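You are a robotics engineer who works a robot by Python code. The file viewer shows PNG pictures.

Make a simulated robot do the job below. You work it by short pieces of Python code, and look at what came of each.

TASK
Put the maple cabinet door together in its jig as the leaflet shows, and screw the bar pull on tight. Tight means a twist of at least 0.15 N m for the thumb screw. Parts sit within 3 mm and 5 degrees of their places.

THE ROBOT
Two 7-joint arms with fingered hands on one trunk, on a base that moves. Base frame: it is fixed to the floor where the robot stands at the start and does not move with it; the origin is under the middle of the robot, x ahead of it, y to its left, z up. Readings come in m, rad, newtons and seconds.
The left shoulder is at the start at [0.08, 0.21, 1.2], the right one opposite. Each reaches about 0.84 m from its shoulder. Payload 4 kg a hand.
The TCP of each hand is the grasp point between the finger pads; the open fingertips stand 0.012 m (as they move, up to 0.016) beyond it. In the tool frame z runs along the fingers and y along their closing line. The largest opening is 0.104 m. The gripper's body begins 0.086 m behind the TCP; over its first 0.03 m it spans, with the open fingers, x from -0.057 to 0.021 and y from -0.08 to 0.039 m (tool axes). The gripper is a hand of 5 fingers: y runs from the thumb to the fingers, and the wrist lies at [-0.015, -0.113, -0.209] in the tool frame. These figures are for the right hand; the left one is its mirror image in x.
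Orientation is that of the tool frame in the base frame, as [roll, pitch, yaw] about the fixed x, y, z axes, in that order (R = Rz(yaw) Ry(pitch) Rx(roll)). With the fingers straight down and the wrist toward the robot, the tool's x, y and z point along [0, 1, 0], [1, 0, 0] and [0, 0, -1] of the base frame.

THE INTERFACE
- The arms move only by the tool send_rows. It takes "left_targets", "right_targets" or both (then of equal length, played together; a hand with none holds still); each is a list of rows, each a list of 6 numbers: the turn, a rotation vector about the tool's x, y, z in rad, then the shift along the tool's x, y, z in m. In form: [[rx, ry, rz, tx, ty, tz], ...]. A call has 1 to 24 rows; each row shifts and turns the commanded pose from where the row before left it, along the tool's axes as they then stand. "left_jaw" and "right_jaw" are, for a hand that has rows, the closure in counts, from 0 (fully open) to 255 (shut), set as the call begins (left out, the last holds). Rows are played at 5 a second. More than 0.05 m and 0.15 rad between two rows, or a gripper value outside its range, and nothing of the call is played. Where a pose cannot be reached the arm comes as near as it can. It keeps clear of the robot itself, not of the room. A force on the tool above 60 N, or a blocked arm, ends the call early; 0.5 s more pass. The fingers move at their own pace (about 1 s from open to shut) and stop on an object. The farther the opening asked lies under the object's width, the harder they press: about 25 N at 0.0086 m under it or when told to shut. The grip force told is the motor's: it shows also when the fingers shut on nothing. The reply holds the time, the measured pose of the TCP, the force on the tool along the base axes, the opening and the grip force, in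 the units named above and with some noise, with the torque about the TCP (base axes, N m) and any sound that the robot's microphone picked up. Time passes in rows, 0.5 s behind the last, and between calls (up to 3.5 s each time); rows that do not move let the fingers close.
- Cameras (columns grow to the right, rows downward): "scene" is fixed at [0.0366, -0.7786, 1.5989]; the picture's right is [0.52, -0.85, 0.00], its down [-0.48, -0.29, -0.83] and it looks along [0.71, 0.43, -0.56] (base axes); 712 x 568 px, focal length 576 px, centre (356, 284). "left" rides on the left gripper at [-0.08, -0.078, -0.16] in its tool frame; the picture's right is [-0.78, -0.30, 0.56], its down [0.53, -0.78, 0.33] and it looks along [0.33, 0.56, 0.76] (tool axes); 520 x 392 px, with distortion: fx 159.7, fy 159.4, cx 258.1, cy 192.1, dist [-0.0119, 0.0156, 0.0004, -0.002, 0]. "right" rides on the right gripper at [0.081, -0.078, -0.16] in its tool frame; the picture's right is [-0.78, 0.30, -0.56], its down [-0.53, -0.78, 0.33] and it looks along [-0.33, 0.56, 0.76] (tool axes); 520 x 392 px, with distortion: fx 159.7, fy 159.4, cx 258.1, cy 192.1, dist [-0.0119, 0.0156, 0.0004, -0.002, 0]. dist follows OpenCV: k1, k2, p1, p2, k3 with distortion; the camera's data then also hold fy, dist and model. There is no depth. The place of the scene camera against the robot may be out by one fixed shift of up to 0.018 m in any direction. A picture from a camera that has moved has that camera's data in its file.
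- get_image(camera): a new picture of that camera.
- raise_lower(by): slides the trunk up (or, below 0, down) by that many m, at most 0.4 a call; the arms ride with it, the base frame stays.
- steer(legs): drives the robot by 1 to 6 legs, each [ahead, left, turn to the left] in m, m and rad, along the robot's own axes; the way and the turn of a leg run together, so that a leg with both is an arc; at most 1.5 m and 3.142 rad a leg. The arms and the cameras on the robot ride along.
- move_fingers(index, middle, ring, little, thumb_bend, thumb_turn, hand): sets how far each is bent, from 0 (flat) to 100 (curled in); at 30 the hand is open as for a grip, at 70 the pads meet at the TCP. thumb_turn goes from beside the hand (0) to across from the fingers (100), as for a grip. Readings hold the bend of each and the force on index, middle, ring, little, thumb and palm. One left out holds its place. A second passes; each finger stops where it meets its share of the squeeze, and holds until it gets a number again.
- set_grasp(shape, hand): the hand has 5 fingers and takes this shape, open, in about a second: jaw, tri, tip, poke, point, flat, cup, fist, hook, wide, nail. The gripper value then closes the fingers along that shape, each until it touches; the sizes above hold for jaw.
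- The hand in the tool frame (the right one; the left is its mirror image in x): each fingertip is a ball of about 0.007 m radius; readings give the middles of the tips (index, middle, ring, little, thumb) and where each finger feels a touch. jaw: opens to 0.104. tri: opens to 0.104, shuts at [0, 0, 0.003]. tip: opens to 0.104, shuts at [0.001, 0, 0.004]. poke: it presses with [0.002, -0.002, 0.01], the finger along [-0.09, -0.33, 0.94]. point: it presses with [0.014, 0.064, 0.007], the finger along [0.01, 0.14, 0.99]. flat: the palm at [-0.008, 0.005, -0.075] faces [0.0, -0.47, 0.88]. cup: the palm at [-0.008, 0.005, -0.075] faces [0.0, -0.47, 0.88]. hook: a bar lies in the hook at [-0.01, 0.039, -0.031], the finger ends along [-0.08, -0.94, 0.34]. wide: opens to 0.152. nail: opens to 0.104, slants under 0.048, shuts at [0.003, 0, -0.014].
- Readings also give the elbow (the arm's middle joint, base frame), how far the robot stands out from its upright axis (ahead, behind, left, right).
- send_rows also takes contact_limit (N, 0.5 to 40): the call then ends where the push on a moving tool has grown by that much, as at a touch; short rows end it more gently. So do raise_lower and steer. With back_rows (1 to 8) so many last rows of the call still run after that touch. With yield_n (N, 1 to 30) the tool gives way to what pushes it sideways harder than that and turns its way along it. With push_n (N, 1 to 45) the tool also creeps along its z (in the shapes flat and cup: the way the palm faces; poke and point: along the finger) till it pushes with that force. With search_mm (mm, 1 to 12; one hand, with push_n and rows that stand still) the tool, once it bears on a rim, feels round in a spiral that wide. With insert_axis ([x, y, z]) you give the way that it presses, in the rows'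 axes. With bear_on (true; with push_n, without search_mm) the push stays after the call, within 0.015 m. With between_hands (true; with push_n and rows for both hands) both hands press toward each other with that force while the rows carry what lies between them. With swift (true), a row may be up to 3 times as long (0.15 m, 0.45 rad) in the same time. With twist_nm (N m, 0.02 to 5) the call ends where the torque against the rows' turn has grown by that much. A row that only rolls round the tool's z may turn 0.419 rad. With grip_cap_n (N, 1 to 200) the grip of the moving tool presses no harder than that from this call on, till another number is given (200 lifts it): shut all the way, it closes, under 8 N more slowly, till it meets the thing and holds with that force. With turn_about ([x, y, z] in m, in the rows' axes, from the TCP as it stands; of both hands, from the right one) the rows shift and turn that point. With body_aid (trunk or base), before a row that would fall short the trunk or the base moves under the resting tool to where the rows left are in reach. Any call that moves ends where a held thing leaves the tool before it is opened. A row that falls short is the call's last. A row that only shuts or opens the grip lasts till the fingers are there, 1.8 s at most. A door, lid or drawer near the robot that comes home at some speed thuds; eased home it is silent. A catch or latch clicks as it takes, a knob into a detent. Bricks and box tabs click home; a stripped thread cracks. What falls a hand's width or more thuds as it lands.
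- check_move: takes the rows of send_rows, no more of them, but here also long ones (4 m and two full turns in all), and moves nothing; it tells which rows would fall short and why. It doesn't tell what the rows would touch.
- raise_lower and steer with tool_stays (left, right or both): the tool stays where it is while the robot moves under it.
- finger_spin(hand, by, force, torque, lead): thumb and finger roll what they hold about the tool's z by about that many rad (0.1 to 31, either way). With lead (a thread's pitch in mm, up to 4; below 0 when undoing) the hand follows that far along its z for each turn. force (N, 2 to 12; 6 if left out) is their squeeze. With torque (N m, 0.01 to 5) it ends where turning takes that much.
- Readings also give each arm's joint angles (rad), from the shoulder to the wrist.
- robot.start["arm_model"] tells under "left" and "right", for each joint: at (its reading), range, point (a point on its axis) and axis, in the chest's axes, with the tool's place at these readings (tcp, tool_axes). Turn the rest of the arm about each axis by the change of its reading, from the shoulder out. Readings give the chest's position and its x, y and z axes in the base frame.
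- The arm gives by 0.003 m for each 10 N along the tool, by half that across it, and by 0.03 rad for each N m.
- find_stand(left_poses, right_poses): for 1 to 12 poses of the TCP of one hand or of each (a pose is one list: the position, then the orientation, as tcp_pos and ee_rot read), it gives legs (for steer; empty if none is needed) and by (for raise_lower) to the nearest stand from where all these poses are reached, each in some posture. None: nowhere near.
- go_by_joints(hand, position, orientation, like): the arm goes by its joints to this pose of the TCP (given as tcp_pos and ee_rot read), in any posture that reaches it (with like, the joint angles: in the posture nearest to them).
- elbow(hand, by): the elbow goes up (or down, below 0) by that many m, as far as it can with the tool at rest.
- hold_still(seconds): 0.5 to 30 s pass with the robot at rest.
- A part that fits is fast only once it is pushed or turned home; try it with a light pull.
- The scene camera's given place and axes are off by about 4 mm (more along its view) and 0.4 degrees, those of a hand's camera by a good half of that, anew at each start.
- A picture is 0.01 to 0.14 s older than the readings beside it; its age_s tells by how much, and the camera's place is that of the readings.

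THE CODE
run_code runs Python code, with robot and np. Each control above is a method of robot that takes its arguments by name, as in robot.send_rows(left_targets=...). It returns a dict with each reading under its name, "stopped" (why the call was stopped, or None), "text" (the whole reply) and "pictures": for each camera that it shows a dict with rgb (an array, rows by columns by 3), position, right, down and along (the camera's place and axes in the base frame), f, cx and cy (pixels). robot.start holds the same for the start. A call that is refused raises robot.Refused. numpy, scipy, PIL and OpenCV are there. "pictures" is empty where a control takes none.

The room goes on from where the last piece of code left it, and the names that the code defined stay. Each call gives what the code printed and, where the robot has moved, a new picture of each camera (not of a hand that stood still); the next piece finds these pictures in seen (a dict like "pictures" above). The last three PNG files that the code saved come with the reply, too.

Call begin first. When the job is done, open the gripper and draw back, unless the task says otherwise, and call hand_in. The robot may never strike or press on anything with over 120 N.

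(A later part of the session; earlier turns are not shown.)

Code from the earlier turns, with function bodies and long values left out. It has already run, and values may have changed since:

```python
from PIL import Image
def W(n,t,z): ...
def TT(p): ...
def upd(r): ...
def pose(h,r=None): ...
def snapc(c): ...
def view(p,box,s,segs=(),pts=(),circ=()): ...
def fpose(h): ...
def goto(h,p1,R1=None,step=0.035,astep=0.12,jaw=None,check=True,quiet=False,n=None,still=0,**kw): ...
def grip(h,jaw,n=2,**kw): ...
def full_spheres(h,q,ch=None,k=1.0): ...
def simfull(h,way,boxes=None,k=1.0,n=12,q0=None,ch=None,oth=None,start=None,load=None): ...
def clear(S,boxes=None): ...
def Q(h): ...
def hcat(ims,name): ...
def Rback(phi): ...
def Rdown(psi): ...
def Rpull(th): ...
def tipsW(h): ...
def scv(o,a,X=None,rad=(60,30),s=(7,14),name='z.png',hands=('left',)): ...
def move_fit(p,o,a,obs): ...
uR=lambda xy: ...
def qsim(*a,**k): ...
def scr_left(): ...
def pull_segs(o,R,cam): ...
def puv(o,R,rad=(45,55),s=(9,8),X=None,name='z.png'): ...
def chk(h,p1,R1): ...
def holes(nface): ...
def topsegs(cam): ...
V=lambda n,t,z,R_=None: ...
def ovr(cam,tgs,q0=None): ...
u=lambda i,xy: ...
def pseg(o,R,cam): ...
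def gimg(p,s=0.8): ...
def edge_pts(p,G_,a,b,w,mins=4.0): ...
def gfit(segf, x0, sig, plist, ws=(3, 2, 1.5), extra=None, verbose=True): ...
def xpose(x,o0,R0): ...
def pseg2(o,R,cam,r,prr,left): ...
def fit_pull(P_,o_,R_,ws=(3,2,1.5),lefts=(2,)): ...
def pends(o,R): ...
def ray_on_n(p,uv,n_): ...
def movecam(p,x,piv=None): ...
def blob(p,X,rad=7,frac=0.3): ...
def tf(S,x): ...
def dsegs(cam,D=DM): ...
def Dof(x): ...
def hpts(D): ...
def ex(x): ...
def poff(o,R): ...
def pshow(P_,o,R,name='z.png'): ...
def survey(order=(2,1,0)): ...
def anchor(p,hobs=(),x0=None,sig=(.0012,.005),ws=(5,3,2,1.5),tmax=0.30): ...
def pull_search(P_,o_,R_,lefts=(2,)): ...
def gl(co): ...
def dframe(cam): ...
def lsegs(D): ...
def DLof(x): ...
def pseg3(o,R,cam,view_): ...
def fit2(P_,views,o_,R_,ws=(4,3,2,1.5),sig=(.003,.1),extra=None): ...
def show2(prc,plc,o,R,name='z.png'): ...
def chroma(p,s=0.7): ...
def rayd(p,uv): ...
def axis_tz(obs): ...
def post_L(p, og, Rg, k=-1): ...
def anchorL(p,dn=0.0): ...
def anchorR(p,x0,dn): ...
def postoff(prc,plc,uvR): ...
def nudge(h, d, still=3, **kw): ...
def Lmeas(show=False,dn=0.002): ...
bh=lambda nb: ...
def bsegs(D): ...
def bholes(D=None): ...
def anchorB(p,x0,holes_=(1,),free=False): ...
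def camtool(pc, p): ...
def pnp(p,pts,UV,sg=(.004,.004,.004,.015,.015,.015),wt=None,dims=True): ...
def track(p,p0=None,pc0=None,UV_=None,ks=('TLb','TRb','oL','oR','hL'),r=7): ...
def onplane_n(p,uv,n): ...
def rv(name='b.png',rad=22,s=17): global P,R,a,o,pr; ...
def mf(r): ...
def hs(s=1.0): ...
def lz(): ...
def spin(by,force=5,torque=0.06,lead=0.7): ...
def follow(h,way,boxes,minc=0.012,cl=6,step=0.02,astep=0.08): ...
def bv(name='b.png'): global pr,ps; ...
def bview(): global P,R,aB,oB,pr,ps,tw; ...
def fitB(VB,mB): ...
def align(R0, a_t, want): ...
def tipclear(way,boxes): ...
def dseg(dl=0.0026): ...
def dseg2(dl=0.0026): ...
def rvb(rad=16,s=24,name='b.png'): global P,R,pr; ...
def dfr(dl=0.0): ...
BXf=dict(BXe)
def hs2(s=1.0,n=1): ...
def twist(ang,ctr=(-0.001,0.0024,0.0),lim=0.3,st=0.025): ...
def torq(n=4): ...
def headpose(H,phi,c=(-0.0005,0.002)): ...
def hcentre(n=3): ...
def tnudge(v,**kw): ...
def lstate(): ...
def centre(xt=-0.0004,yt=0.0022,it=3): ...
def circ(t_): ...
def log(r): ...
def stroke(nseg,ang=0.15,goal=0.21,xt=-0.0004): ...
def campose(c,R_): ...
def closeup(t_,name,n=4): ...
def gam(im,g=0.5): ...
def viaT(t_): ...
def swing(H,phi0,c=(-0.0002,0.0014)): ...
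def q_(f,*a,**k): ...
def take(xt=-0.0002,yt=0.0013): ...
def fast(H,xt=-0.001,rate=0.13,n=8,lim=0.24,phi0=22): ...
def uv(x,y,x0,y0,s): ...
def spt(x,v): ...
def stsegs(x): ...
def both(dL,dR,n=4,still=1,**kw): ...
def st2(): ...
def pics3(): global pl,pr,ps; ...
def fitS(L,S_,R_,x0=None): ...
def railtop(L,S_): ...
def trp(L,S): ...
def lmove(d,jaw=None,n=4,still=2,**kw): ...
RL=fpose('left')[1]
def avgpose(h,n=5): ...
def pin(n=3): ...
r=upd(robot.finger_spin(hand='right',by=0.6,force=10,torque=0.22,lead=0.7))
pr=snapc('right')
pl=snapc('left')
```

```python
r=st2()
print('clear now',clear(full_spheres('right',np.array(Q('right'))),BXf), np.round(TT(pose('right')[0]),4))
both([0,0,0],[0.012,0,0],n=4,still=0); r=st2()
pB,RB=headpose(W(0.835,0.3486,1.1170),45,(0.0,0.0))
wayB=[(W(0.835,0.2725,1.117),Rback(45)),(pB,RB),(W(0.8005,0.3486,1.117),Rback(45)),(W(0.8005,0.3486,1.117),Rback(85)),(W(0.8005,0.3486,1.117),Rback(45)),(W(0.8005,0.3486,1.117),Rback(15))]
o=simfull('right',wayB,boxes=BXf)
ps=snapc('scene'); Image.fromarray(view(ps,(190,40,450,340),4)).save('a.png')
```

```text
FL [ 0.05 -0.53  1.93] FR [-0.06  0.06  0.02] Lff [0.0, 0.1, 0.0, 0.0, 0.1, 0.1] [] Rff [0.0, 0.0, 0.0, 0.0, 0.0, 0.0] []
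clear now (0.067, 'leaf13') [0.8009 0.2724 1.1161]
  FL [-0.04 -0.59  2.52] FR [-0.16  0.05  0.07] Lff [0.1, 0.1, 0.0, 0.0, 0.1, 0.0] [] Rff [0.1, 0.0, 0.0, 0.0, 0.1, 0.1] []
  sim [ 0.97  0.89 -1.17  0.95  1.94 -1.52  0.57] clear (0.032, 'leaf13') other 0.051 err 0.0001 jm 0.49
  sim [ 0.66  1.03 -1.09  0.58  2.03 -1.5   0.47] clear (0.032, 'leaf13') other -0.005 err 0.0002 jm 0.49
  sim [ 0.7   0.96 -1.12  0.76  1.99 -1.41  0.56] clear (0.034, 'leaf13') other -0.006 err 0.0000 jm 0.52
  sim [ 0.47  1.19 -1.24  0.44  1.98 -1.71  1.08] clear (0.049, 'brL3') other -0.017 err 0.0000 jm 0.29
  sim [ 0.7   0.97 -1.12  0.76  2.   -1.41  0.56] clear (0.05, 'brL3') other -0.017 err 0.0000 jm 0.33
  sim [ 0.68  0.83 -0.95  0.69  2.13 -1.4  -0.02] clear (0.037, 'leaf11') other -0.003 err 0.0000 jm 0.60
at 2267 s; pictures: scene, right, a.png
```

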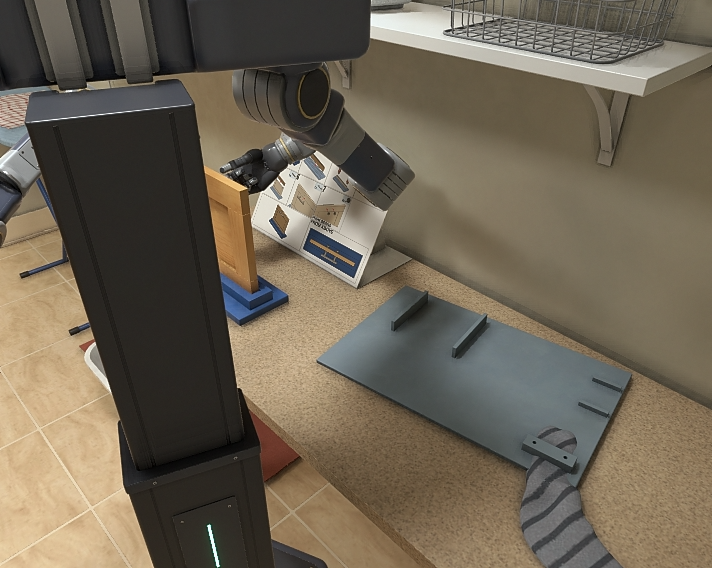

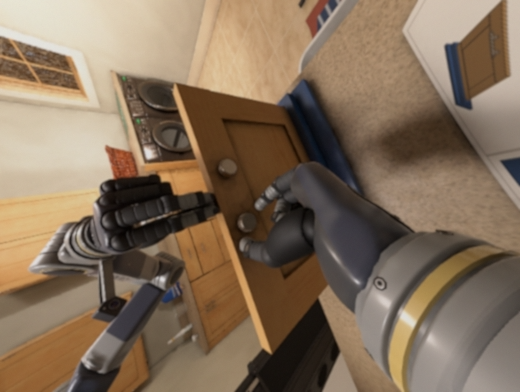

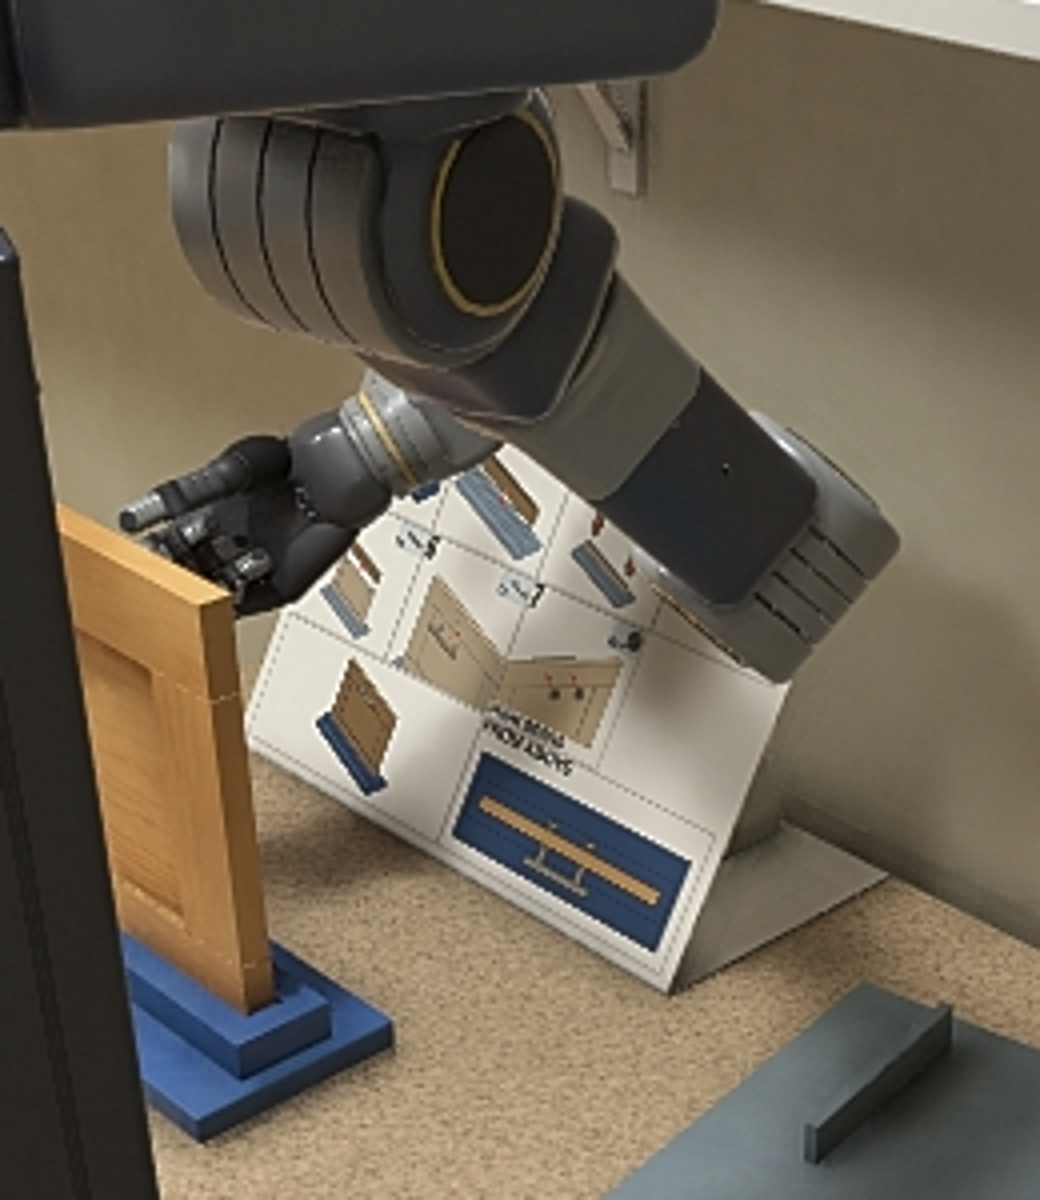

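```python
r=goto('right',W(0.84,0.2725,1.117),Rback(45),step=0.006,contact_limit=3)
lmove([0,0,0.012],n=6,still=0); r=st2()
print(np.round(TT(pose('left')[0]),4))
wl=[(W(0.7752,0.37,1.165),RL),(W(0.7752,0.425,1.163),RL)]
o=simfull('left',wl,boxes=BXf)
```

```text
right T [0.8405 0.2722 1.1166] z [-1.     0.006  0.004] y [ 0.001  0.712 -0.702] F [-0.4  0.3  0.5] M [ 0.    0.   -0.03] op 0.038 gf 0.0 | stop: None
  FL [ 0.2   0.27 -0.15] FR [-0.11  0.1   0.38] Lff [0.0, 0.1, 0.0, 0.0, 0.0, 0.0] [] Rff [0.0, 0.0, 0.0, 0.0, 0.0, 0.0] []
[0.7766 0.3143 1.1624]
  sim [ 0.11  0.91 -0.78  1.2   1.24 -0.99 -0.69] clear (0.08, 'woodshelf') other 0.063 err 0.0001 jm 1.02
  sim [ 0.07  1.02 -0.71  0.94  1.37 -1.01 -0.89] clear (0.054, 'woodshelf') other 0.095 err 0.0001 jm 0.90
at 2271 s; pictures: scene, right, left
```

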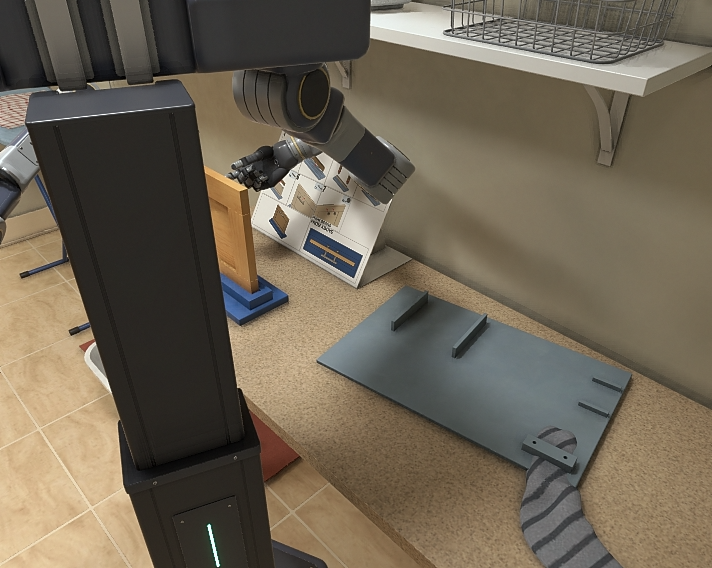

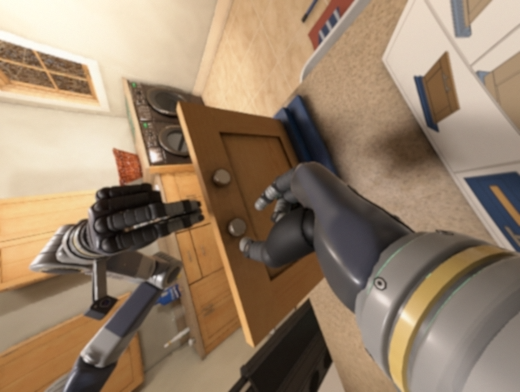

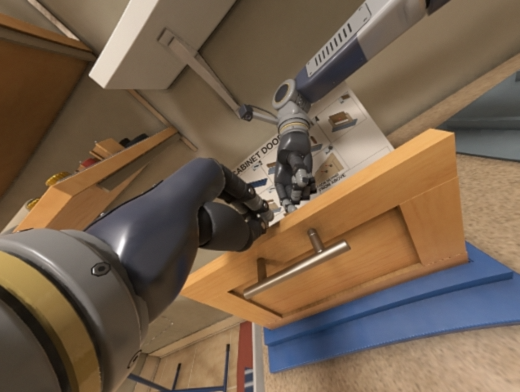

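```python
r=goto('left',W(0.7752,0.391,1.163),RL,step=0.008,contact_limit=3)
p_=avgpose('left',4); print(p_)
lmove([0.7750-p_[0],0,1.157-p_[2]],n=4,still=0)
def lpress(goal=9.5,nmax=14):
    for i in range(nmax):
        lmove([0,0,-0.001],n=2,still=0); r=upd(robot.hold_still(seconds=0.6)); F=mf(r)['left']
        if F[2]>goal or abs(F[0])>3: break
    print('  FL',F,np.round(TT(pose('left')[0]),4))
lpress()
o=simfull('right',wayB[1:],boxes=BXf)
ps=snapc('scene'); pl=snapc('left'); hcat([view(pl,(180,100,480,340),3,segs=dfr(0)),view(ps,(190,135,300,335),4,segs=dfr(0))],'a.png')
```

```text
left T [0.7741 0.3896 1.163 ] z [ 0.409 -0.015 -0.912] y [ 0.912 -0.028  0.409] F [-0.3  0.6  0.3] M [0.01 0.01 0.02] op 0.0003 gf 10.0 | stop: None
[0.7736 0.3897 1.1632]
  FL [-0.14  0.57 10.82] [0.7757 0.3896 1.1511]
  sim [ 0.65  1.03 -1.1   0.57  2.04 -1.49  0.47] clear (0.028, 'leaf13') other 0.054 err 0.0002 jm 0.50
  sim [ 0.69  0.97 -1.13  0.75  2.01 -1.4   0.56] clear (0.034, 'leaf13') other 0.047 err 0.0000 jm 0.53
  sim [ 0.46  1.19 -1.26  0.43  2.   -1.71  1.08] clear (0.049, 'brL3') other 0.012 err 0.0000 jm 0.30
  sim [ 0.69  0.97 -1.13  0.75  2.01 -1.4   0.56] clear (0.05, 'brL3') other 0.015 err 0.0000 jm 0.34
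  sim [ 0.67  0.84 -0.96  0.68  2.14 -1.39 -0.02] clear (0.037, 'leaf11') other 0.046 err 0.0000 jm 0.61
at 2291 s; pictures: scene, left, a.png
```

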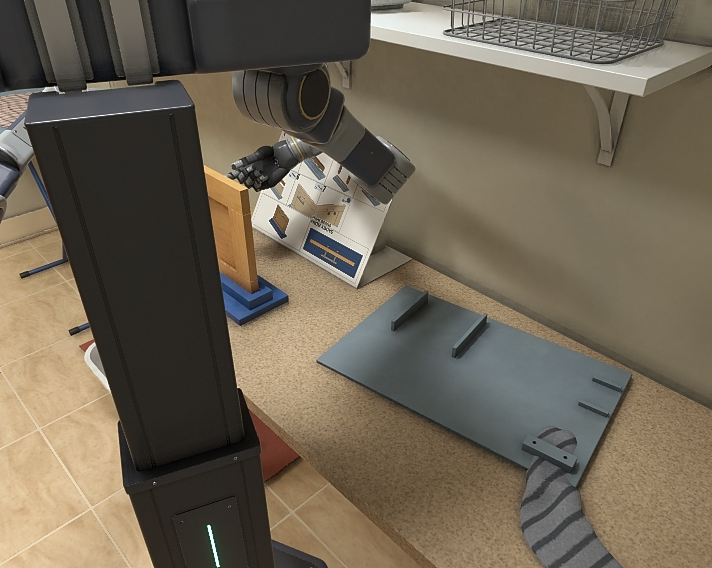

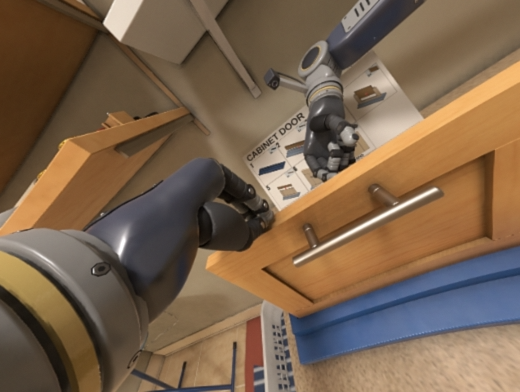

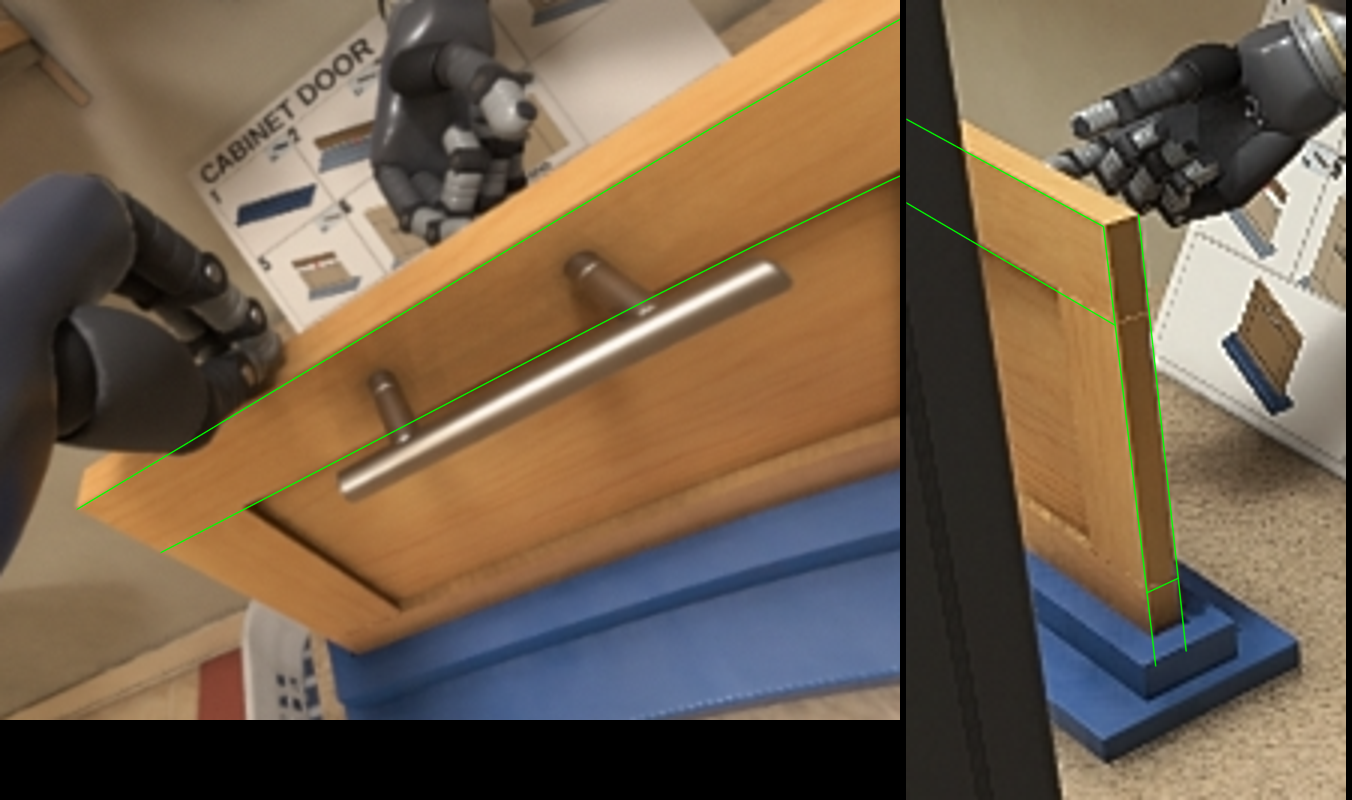

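```python
r=goto('right',W(0.83,0.3486,1.1165),Rback(42),step=0.008,contact_limit=3)
r=goto('right',W(0.812,0.3486,1.1165),Rback(42),step=0.005,contact_limit=2)
p_=avgpose('right',3); print(p_)
both([0,0,0],[0.803-p_[0],0.3486-p_[1],1.1163-p_[2]],n=6,still=0)
def feel():
    for i in range(9):
        r=upd(robot.hold_still(seconds=0.6)); ff=r['right_finger forces']
        if max(ff[0],ff[4])>0.4: break
        both([0,0,0],[-0.0008,0,0],n=2,still=0)
    st2(); print(avgpose('right',2))
feel()
pr=snapc('right'); Image.fromarray(view(pr,(190,160,320,290),8)).save('a.png')
```

```text
right T [0.8301 0.3488 1.1169] z [-1.     0.001  0.004] y [-0.001  0.741 -0.671] F [ 0.1 -1.  -0.1] M [-0.02 -0.01  0.  ] op 0.038 gf 0.1 | stop: None
right T [0.8121 0.3483 1.1173] z [-1.    -0.007 -0.002] y [-0.004  0.746 -0.666] F [-0.1  0.5  0.2] M [ 0.02 -0.    0.01] op 0.038 gf 0.0 | stop: None
[0.8122 0.3484 1.1172]
  FL [-1.68 -0.43 11.24] FR [1.66 0.52 0.35] Lff [0.1, 0.0, 0.0, 0.0, 0.0, 0.0] [] Rff [1.4, 0.1, 0.0, 0.0, 0.0, 0.0] [[3, 28, 12]]
[0.7995 0.3489 1.1155]
at 2308 s; pictures: scene, right, a.png
```

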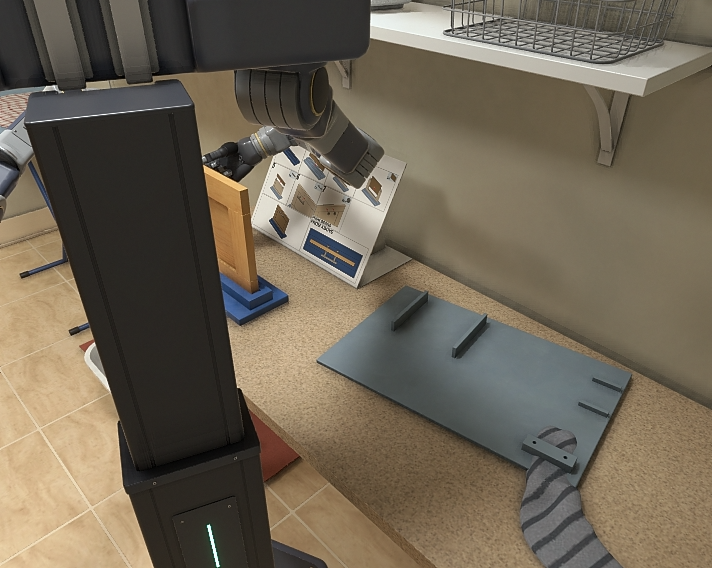

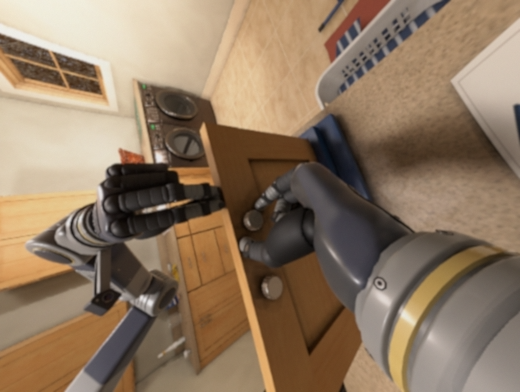

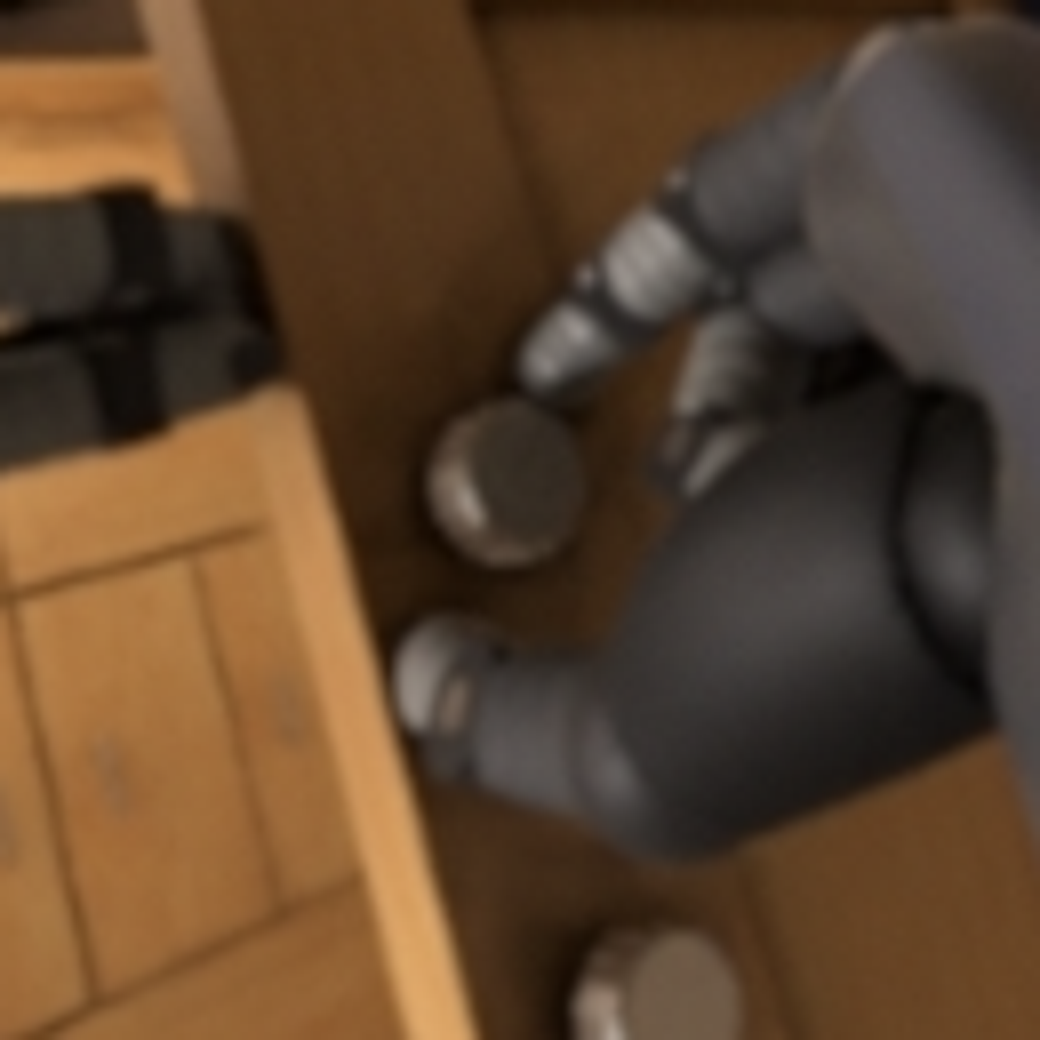

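```python
both([0,0,0],[0.0015,0,0],n=2,still=0)
q_(grip,'right',255,6,grip_cap_n=5); o=pin(4)
```

```text
touch [[0.9, 13.0, 6.5], [1.2, -8.9, 3.0]] tips [[0.3, 16.5, 5.4], [-0.1, -15.3, 2.8]] Ftool [ 0.4  0.5 -0.1] ff 7.1 4.2 op 0.0146 FL [-0.84 -0.37 11.42]
at 2314 s; pictures: scene, right
```

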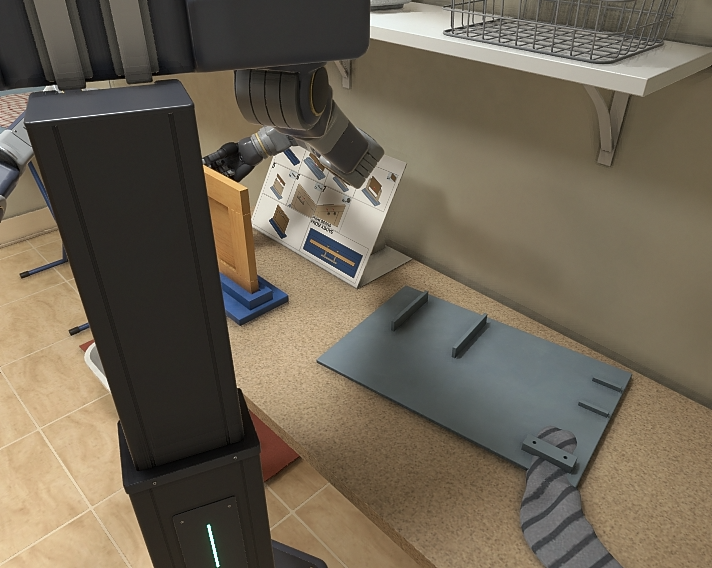

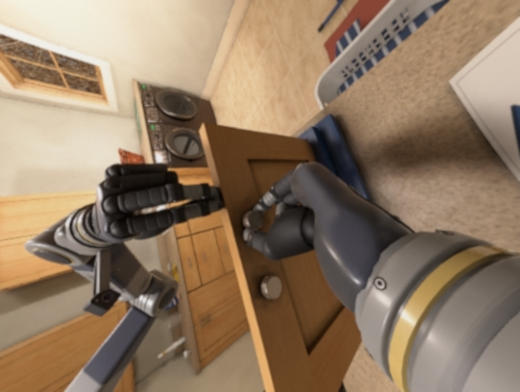

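```python
q_(grip,'right',182,3); q_(tnudge,[0.0015,0.0014,-0.0006],still=2)
q_(grip,'right',255,6,grip_cap_n=5); o=pin(6)
pr=snapc('right'); Image.fromarray(view(pr,(210,180,300,270),12)).save('a.png')
```

```text
touch [[1.0, 11.2, 4.1], [1.2, -9.8, 3.3]] tips [[0.5, 16.4, 4.1], [0.4, -16.6, 3.1]] Ftool [0.4 0.3 0.1] ff 5.9 4.0 op 0.0173 FL [ 0.02 -0.49 11.59]
at 2322 s; pictures: scene, a.png
```

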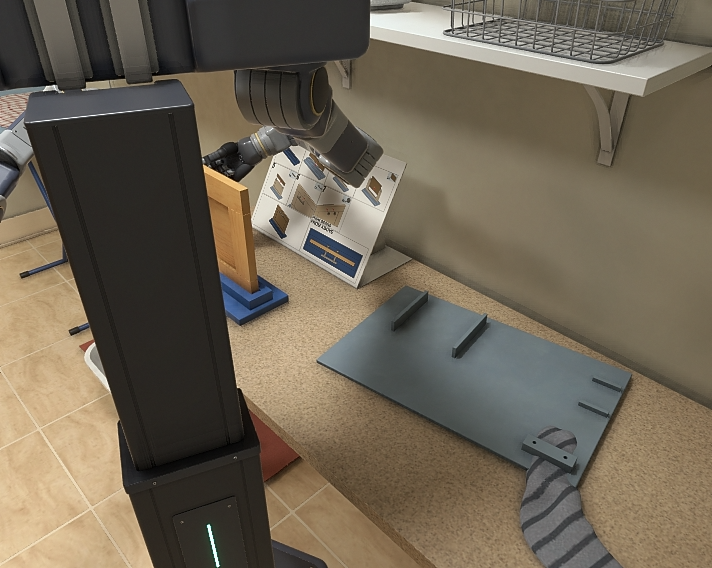

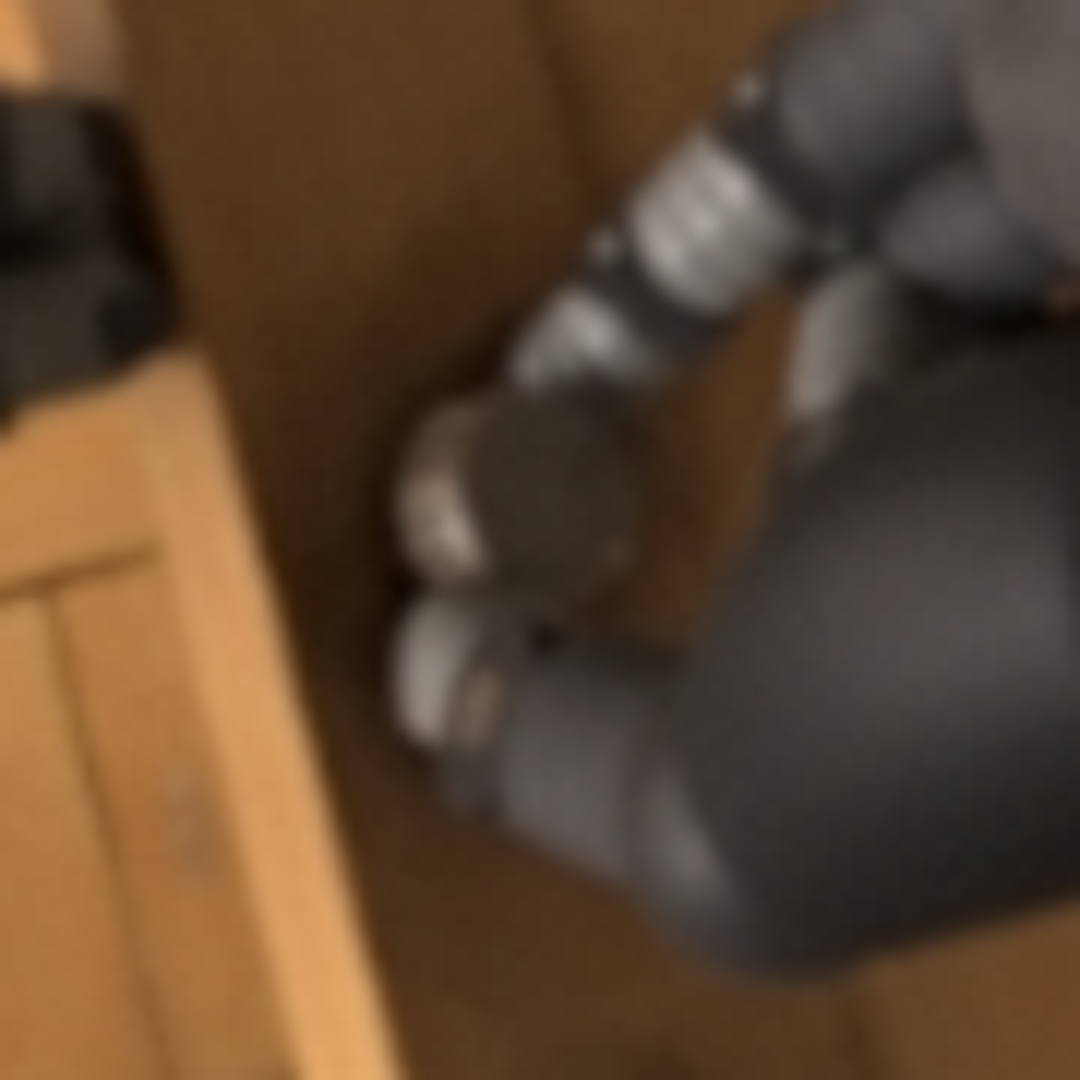

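```python
q_(grip,'right',182,3); q_(tnudge,[0.002,0.0004,0],still=2)
q_(grip,'right',255,6,grip_cap_n=5); o=pin(6)
pr=snapc('right'); Image.fromarray(view(pr,(210,180,300,270),12)).save('a.png')
```

```text
touch [[0.1, 10.8, 5.0], [0.9, -11.3, 3.2]] tips [[0.0, 15.7, 4.9], [-0.2, -16.8, 2.3]] Ftool [ 0.5  0.5 -0.2] ff 5.4 4.2 op 0.0168 FL [-0.36 -0.35 10.69]
at 2329 s; pictures: scene, a.png
```

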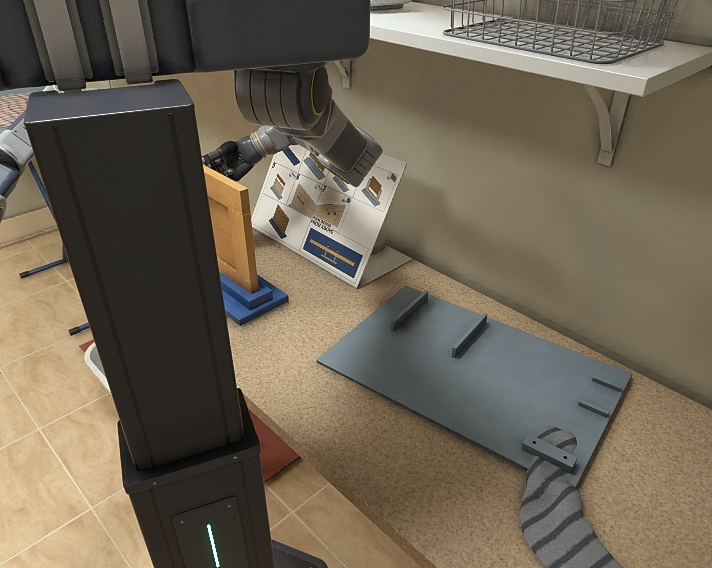

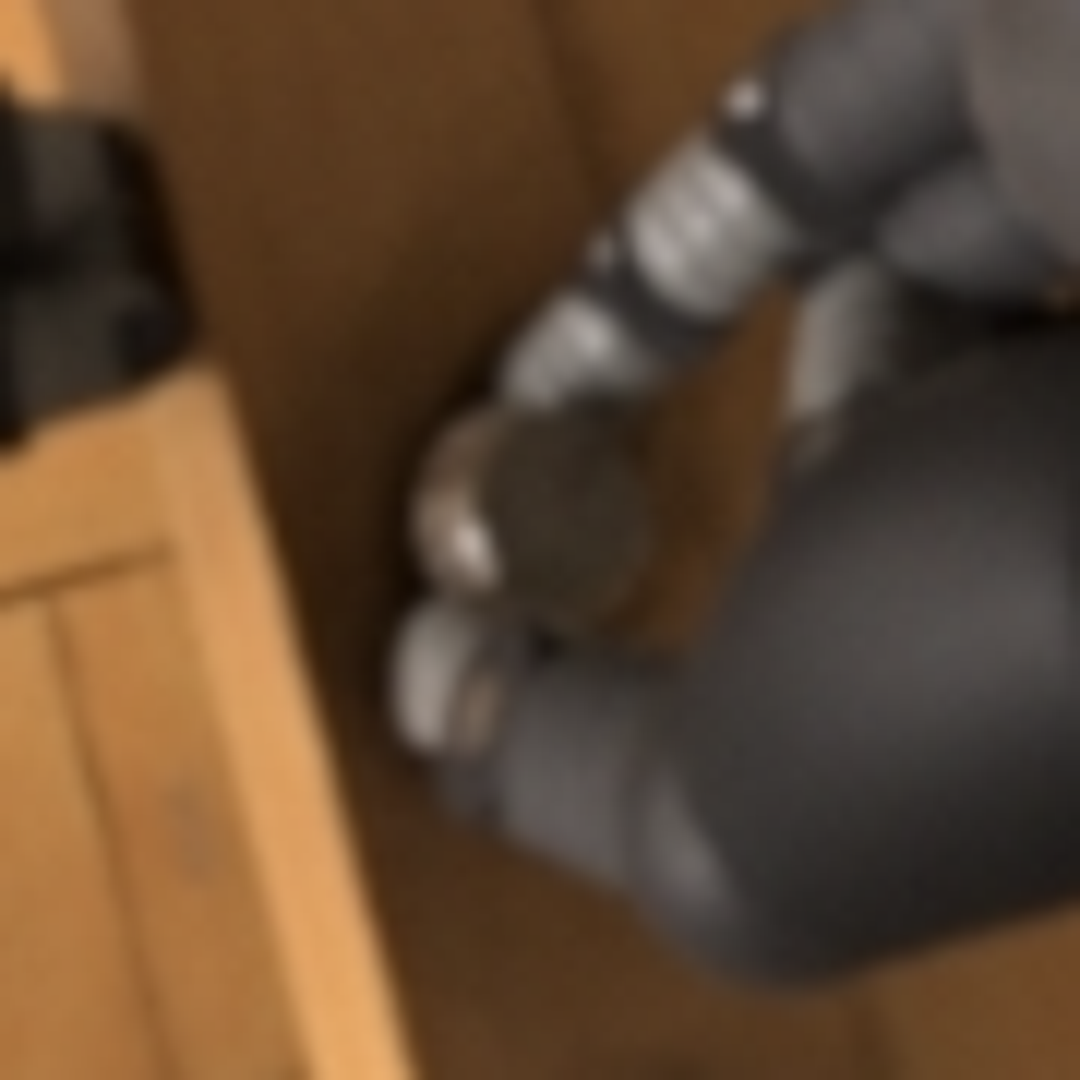

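```python
q_(grip,'right',184,3,grip_cap_n=200); q_(tnudge,[0.0004,0,0],still=2)
r=upd(robot.finger_spin(hand='right',by=0.6,force=10,torque=0.22,lead=0.7)); print('\n'.join(l for l in r['text'].split('\n') if not l.startswith(('trunk','robot x','stands','chest'))))
pr=snapc('right'); pl=snapc('left'); hcat([view(pr,(190,160,320,290),6),view(pl,(180,100,480,340),3,segs=dfr(0))],'a.png')
```

```text
time: 2342.6
left_tcp_pos: [0.8497, 0.1772, 1.151]
left_ee_rot: [2.71, -0.002, 1.282]
left_ft_force: [-0.3, -0.4, 10.3]
left_mean force: [-0.23, -0.01, 10.93]
left_torque: [0.02, -0.02, 0.04]
left_opening: 0.0003
left_grasp_force: 10.0
left_shape: tri
left_bend: [70.0, 71.0, 100.0, 100.0, 74.0, 100.0]
left_finger forces: [0.1, 0.1, 0.1, 0.1, 0.0, 0.0]
left_fingertips: [[-0.0094, 0.0041, 0.0034], [0.0091, 0.0031, 0.004], [0.025, -0.0051, -0.0655], [0.0373, -0.0045, -0.0693], [0.0004, -0.0003, 0.0006]]
left_joint angles: [0.103, 0.901, -0.737, 1.114, 1.285, -0.979, -0.803]
left_elbow: [0.3984, 0.1531, 1.2049]
right_tcp_pos: [0.8643, 0.1361, 1.1173]
right_ee_rot: [-1.583, -0.839, 1.328]
right_ft_force: [-0.9, -0.1, 1.4]
right_mean force: [0.04, 0.15, -0.01]
right_torque: [-0.01, -0.05, -0.01]
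right_opening: 0.0258
right_grasp_force: 0.1
right_shape: tip
right_bend: [61.0, 94.0, 96.0, 97.0, 62.0, 100.0]
right_finger forces: [0.0, 0.1, 0.0, 0.0, 0.0, 0.0]
right_fingertips: [[0.006, 0.0182, 0.0037], [-0.0077, -0.0036, -0.048], [-0.0242, -0.0066, -0.0568], [-0.0363, -0.0082, -0.0631], [-0.0064, -0.0196, 0.0027]]
right_joint angles: [0.688, 0.958, -1.108, 0.754, 2.007, -1.395, 0.508]
right_elbow: [0.8725, -0.2535, 1.2194]
fingers rolled: 0.628
strokes: 4
at 2343 s; pictures: scene, right, a.png
```

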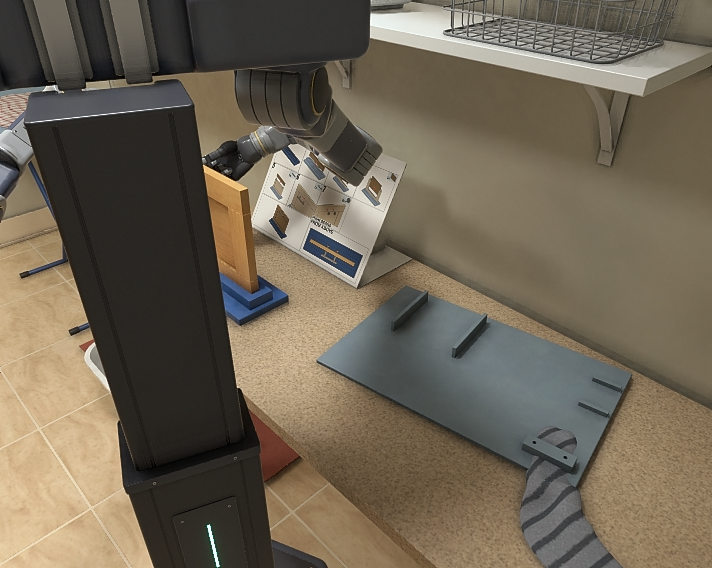

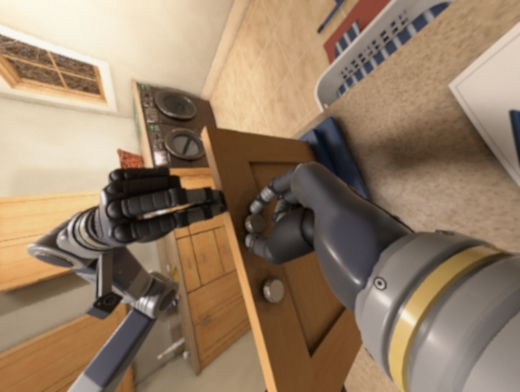

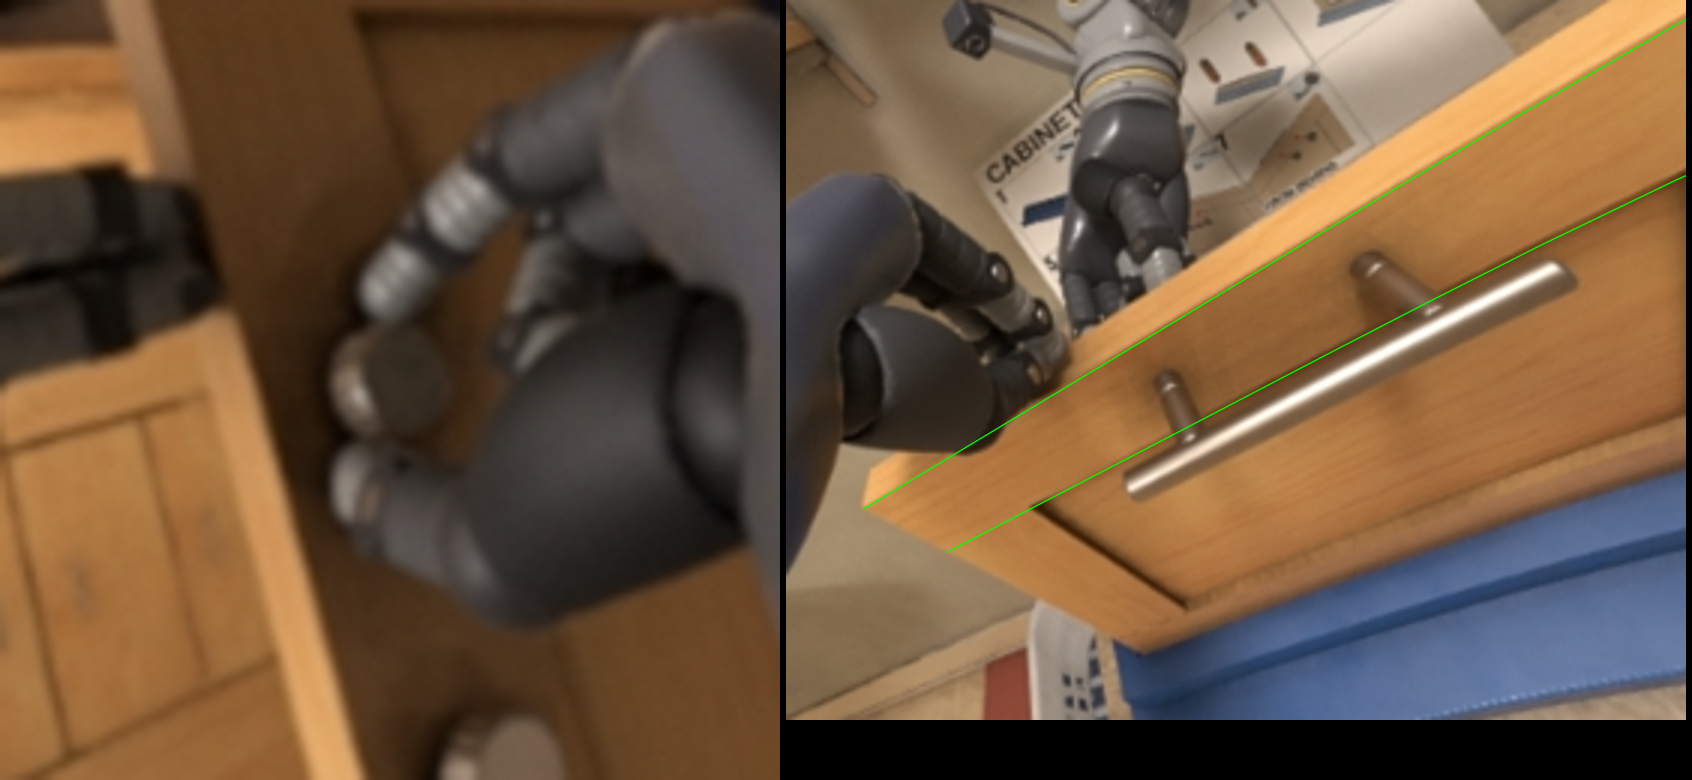

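```python
def spinT(by,tq,force=10):
    r=upd(robot.finger_spin(hand='right',by=by,force=force,torque=tq,lead=0.7))
    print('\n'.join(l for l in r['text'].split('\n') if not l.startswith(('trunk','robot x','stands','chest','left_tcp','left_ee','left_op','left_gr','left_sh','left_be','left_fi','left_j','left_el','right_sh','right_bend'))))
    print(np.round(TT(pose('right')[0]),4)); return r
r=spinT(1.5,0.22)
pr=snapc('right'); pl=snapc('left'); hcat([view(pr,(190,160,320,290),6),view(pl,(180,100,480,340),3,segs=dfr(0))],'a.png')
```

```text
time: 2390.8
left_ft_force: [0.1, -0.7, 2.3]
left_torque: [0.01, -0.03, 0.01]
right_tcp_pos: [0.8665, 0.1402, 1.1289]
right_ee_rot: [-1.587, -1.225, 1.323]
right_ft_force: [-0.8, 0.8, -0.4]
right_torque: [-0.01, -0.02, -0.01]
right_opening: 0.0375
right_grasp_force: 0.1
right_finger forces: [0.0, 0.0, 0.0, 0.0, 0.1, 0.0]
right_fingertips: [[0.0001, 0.0262, 0.0037], [-0.0092, -0.0041, -0.0482], [-0.0259, -0.007, -0.055], [-0.0359, -0.0097, -0.0619], [-0.0002, -0.0278, 0.0028]]
right_joint angles: [0.663, 0.836, -0.883, 0.75, 2.007, -1.386, 0.14]
right_elbow: [0.8443, -0.2561, 1.1863]
fingers rolled: 1.03
strokes: 2
stopped: it turns too hard, or the strokes slip, at about 0.01 N m
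[0.8013 0.3582 1.1289]
at 2391 s; pictures: scene, right, a.png
```

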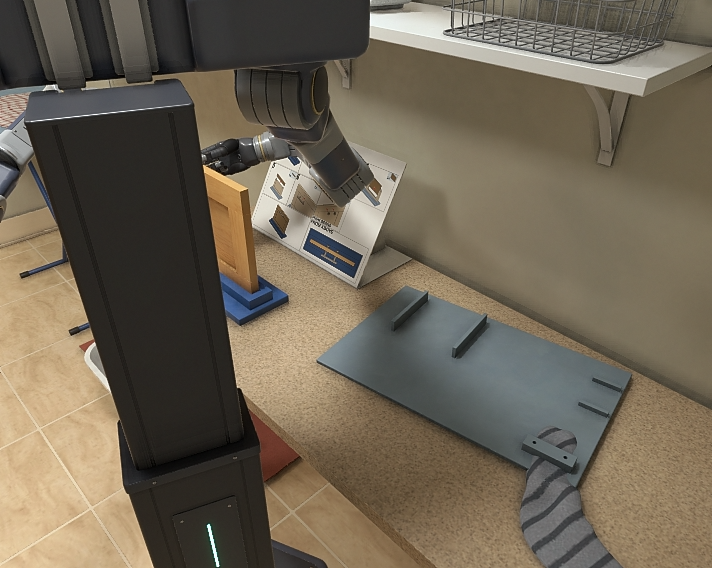

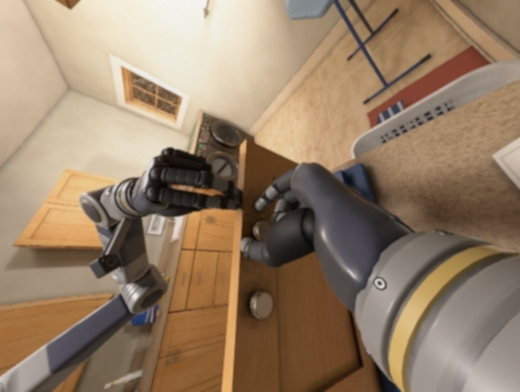

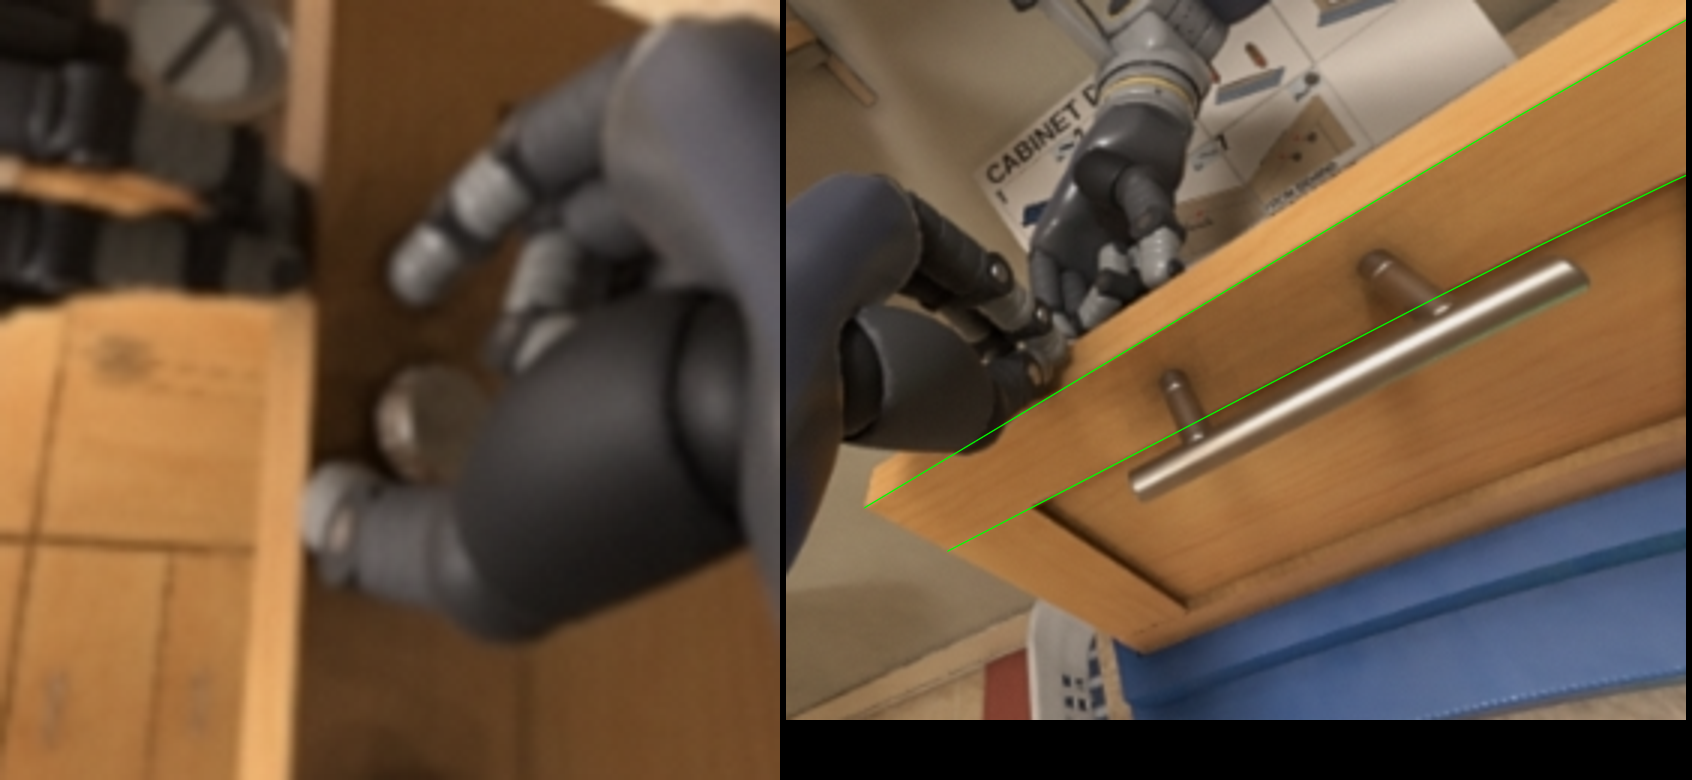

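```python
r=st2()
both([0,0,0],[0.02,0,0],n=8,still=0); r=st2()
print(np.round(TT(pose('left')[0]),4))
ps=snapc('scene'); pl=snapc('left'); hcat([view(pl,(180,100,480,340),3,segs=dfr(0)),view(ps,(190,135,300,335),4,segs=dfr(0))],'a.png')
print('clear now',clear(full_spheres('right',np.array(Q('right'))),BXf))
```

```text
FL [-0.19  0.22  1.54] FR [0.05 0.24 0.09] Lff [0.1, 0.0, 0.0, 0.0, 0.0, 0.0] [] Rff [0.0, 0.1, 0.0, 0.1, 0.0, 0.1] []
  FL [0.2  0.27 1.57] FR [-0.09 -0.1   0.26] Lff [0.0, 0.1, 0.0, 0.1, 0.0, 0.0] [] Rff [0.0, 0.1, 0.1, 0.1, 0.0, 0.0] []
[0.7757 0.3899 1.1515]
clear now (0.033, 'leaf12')
at 2394 s; pictures: scene, right, a.png
```

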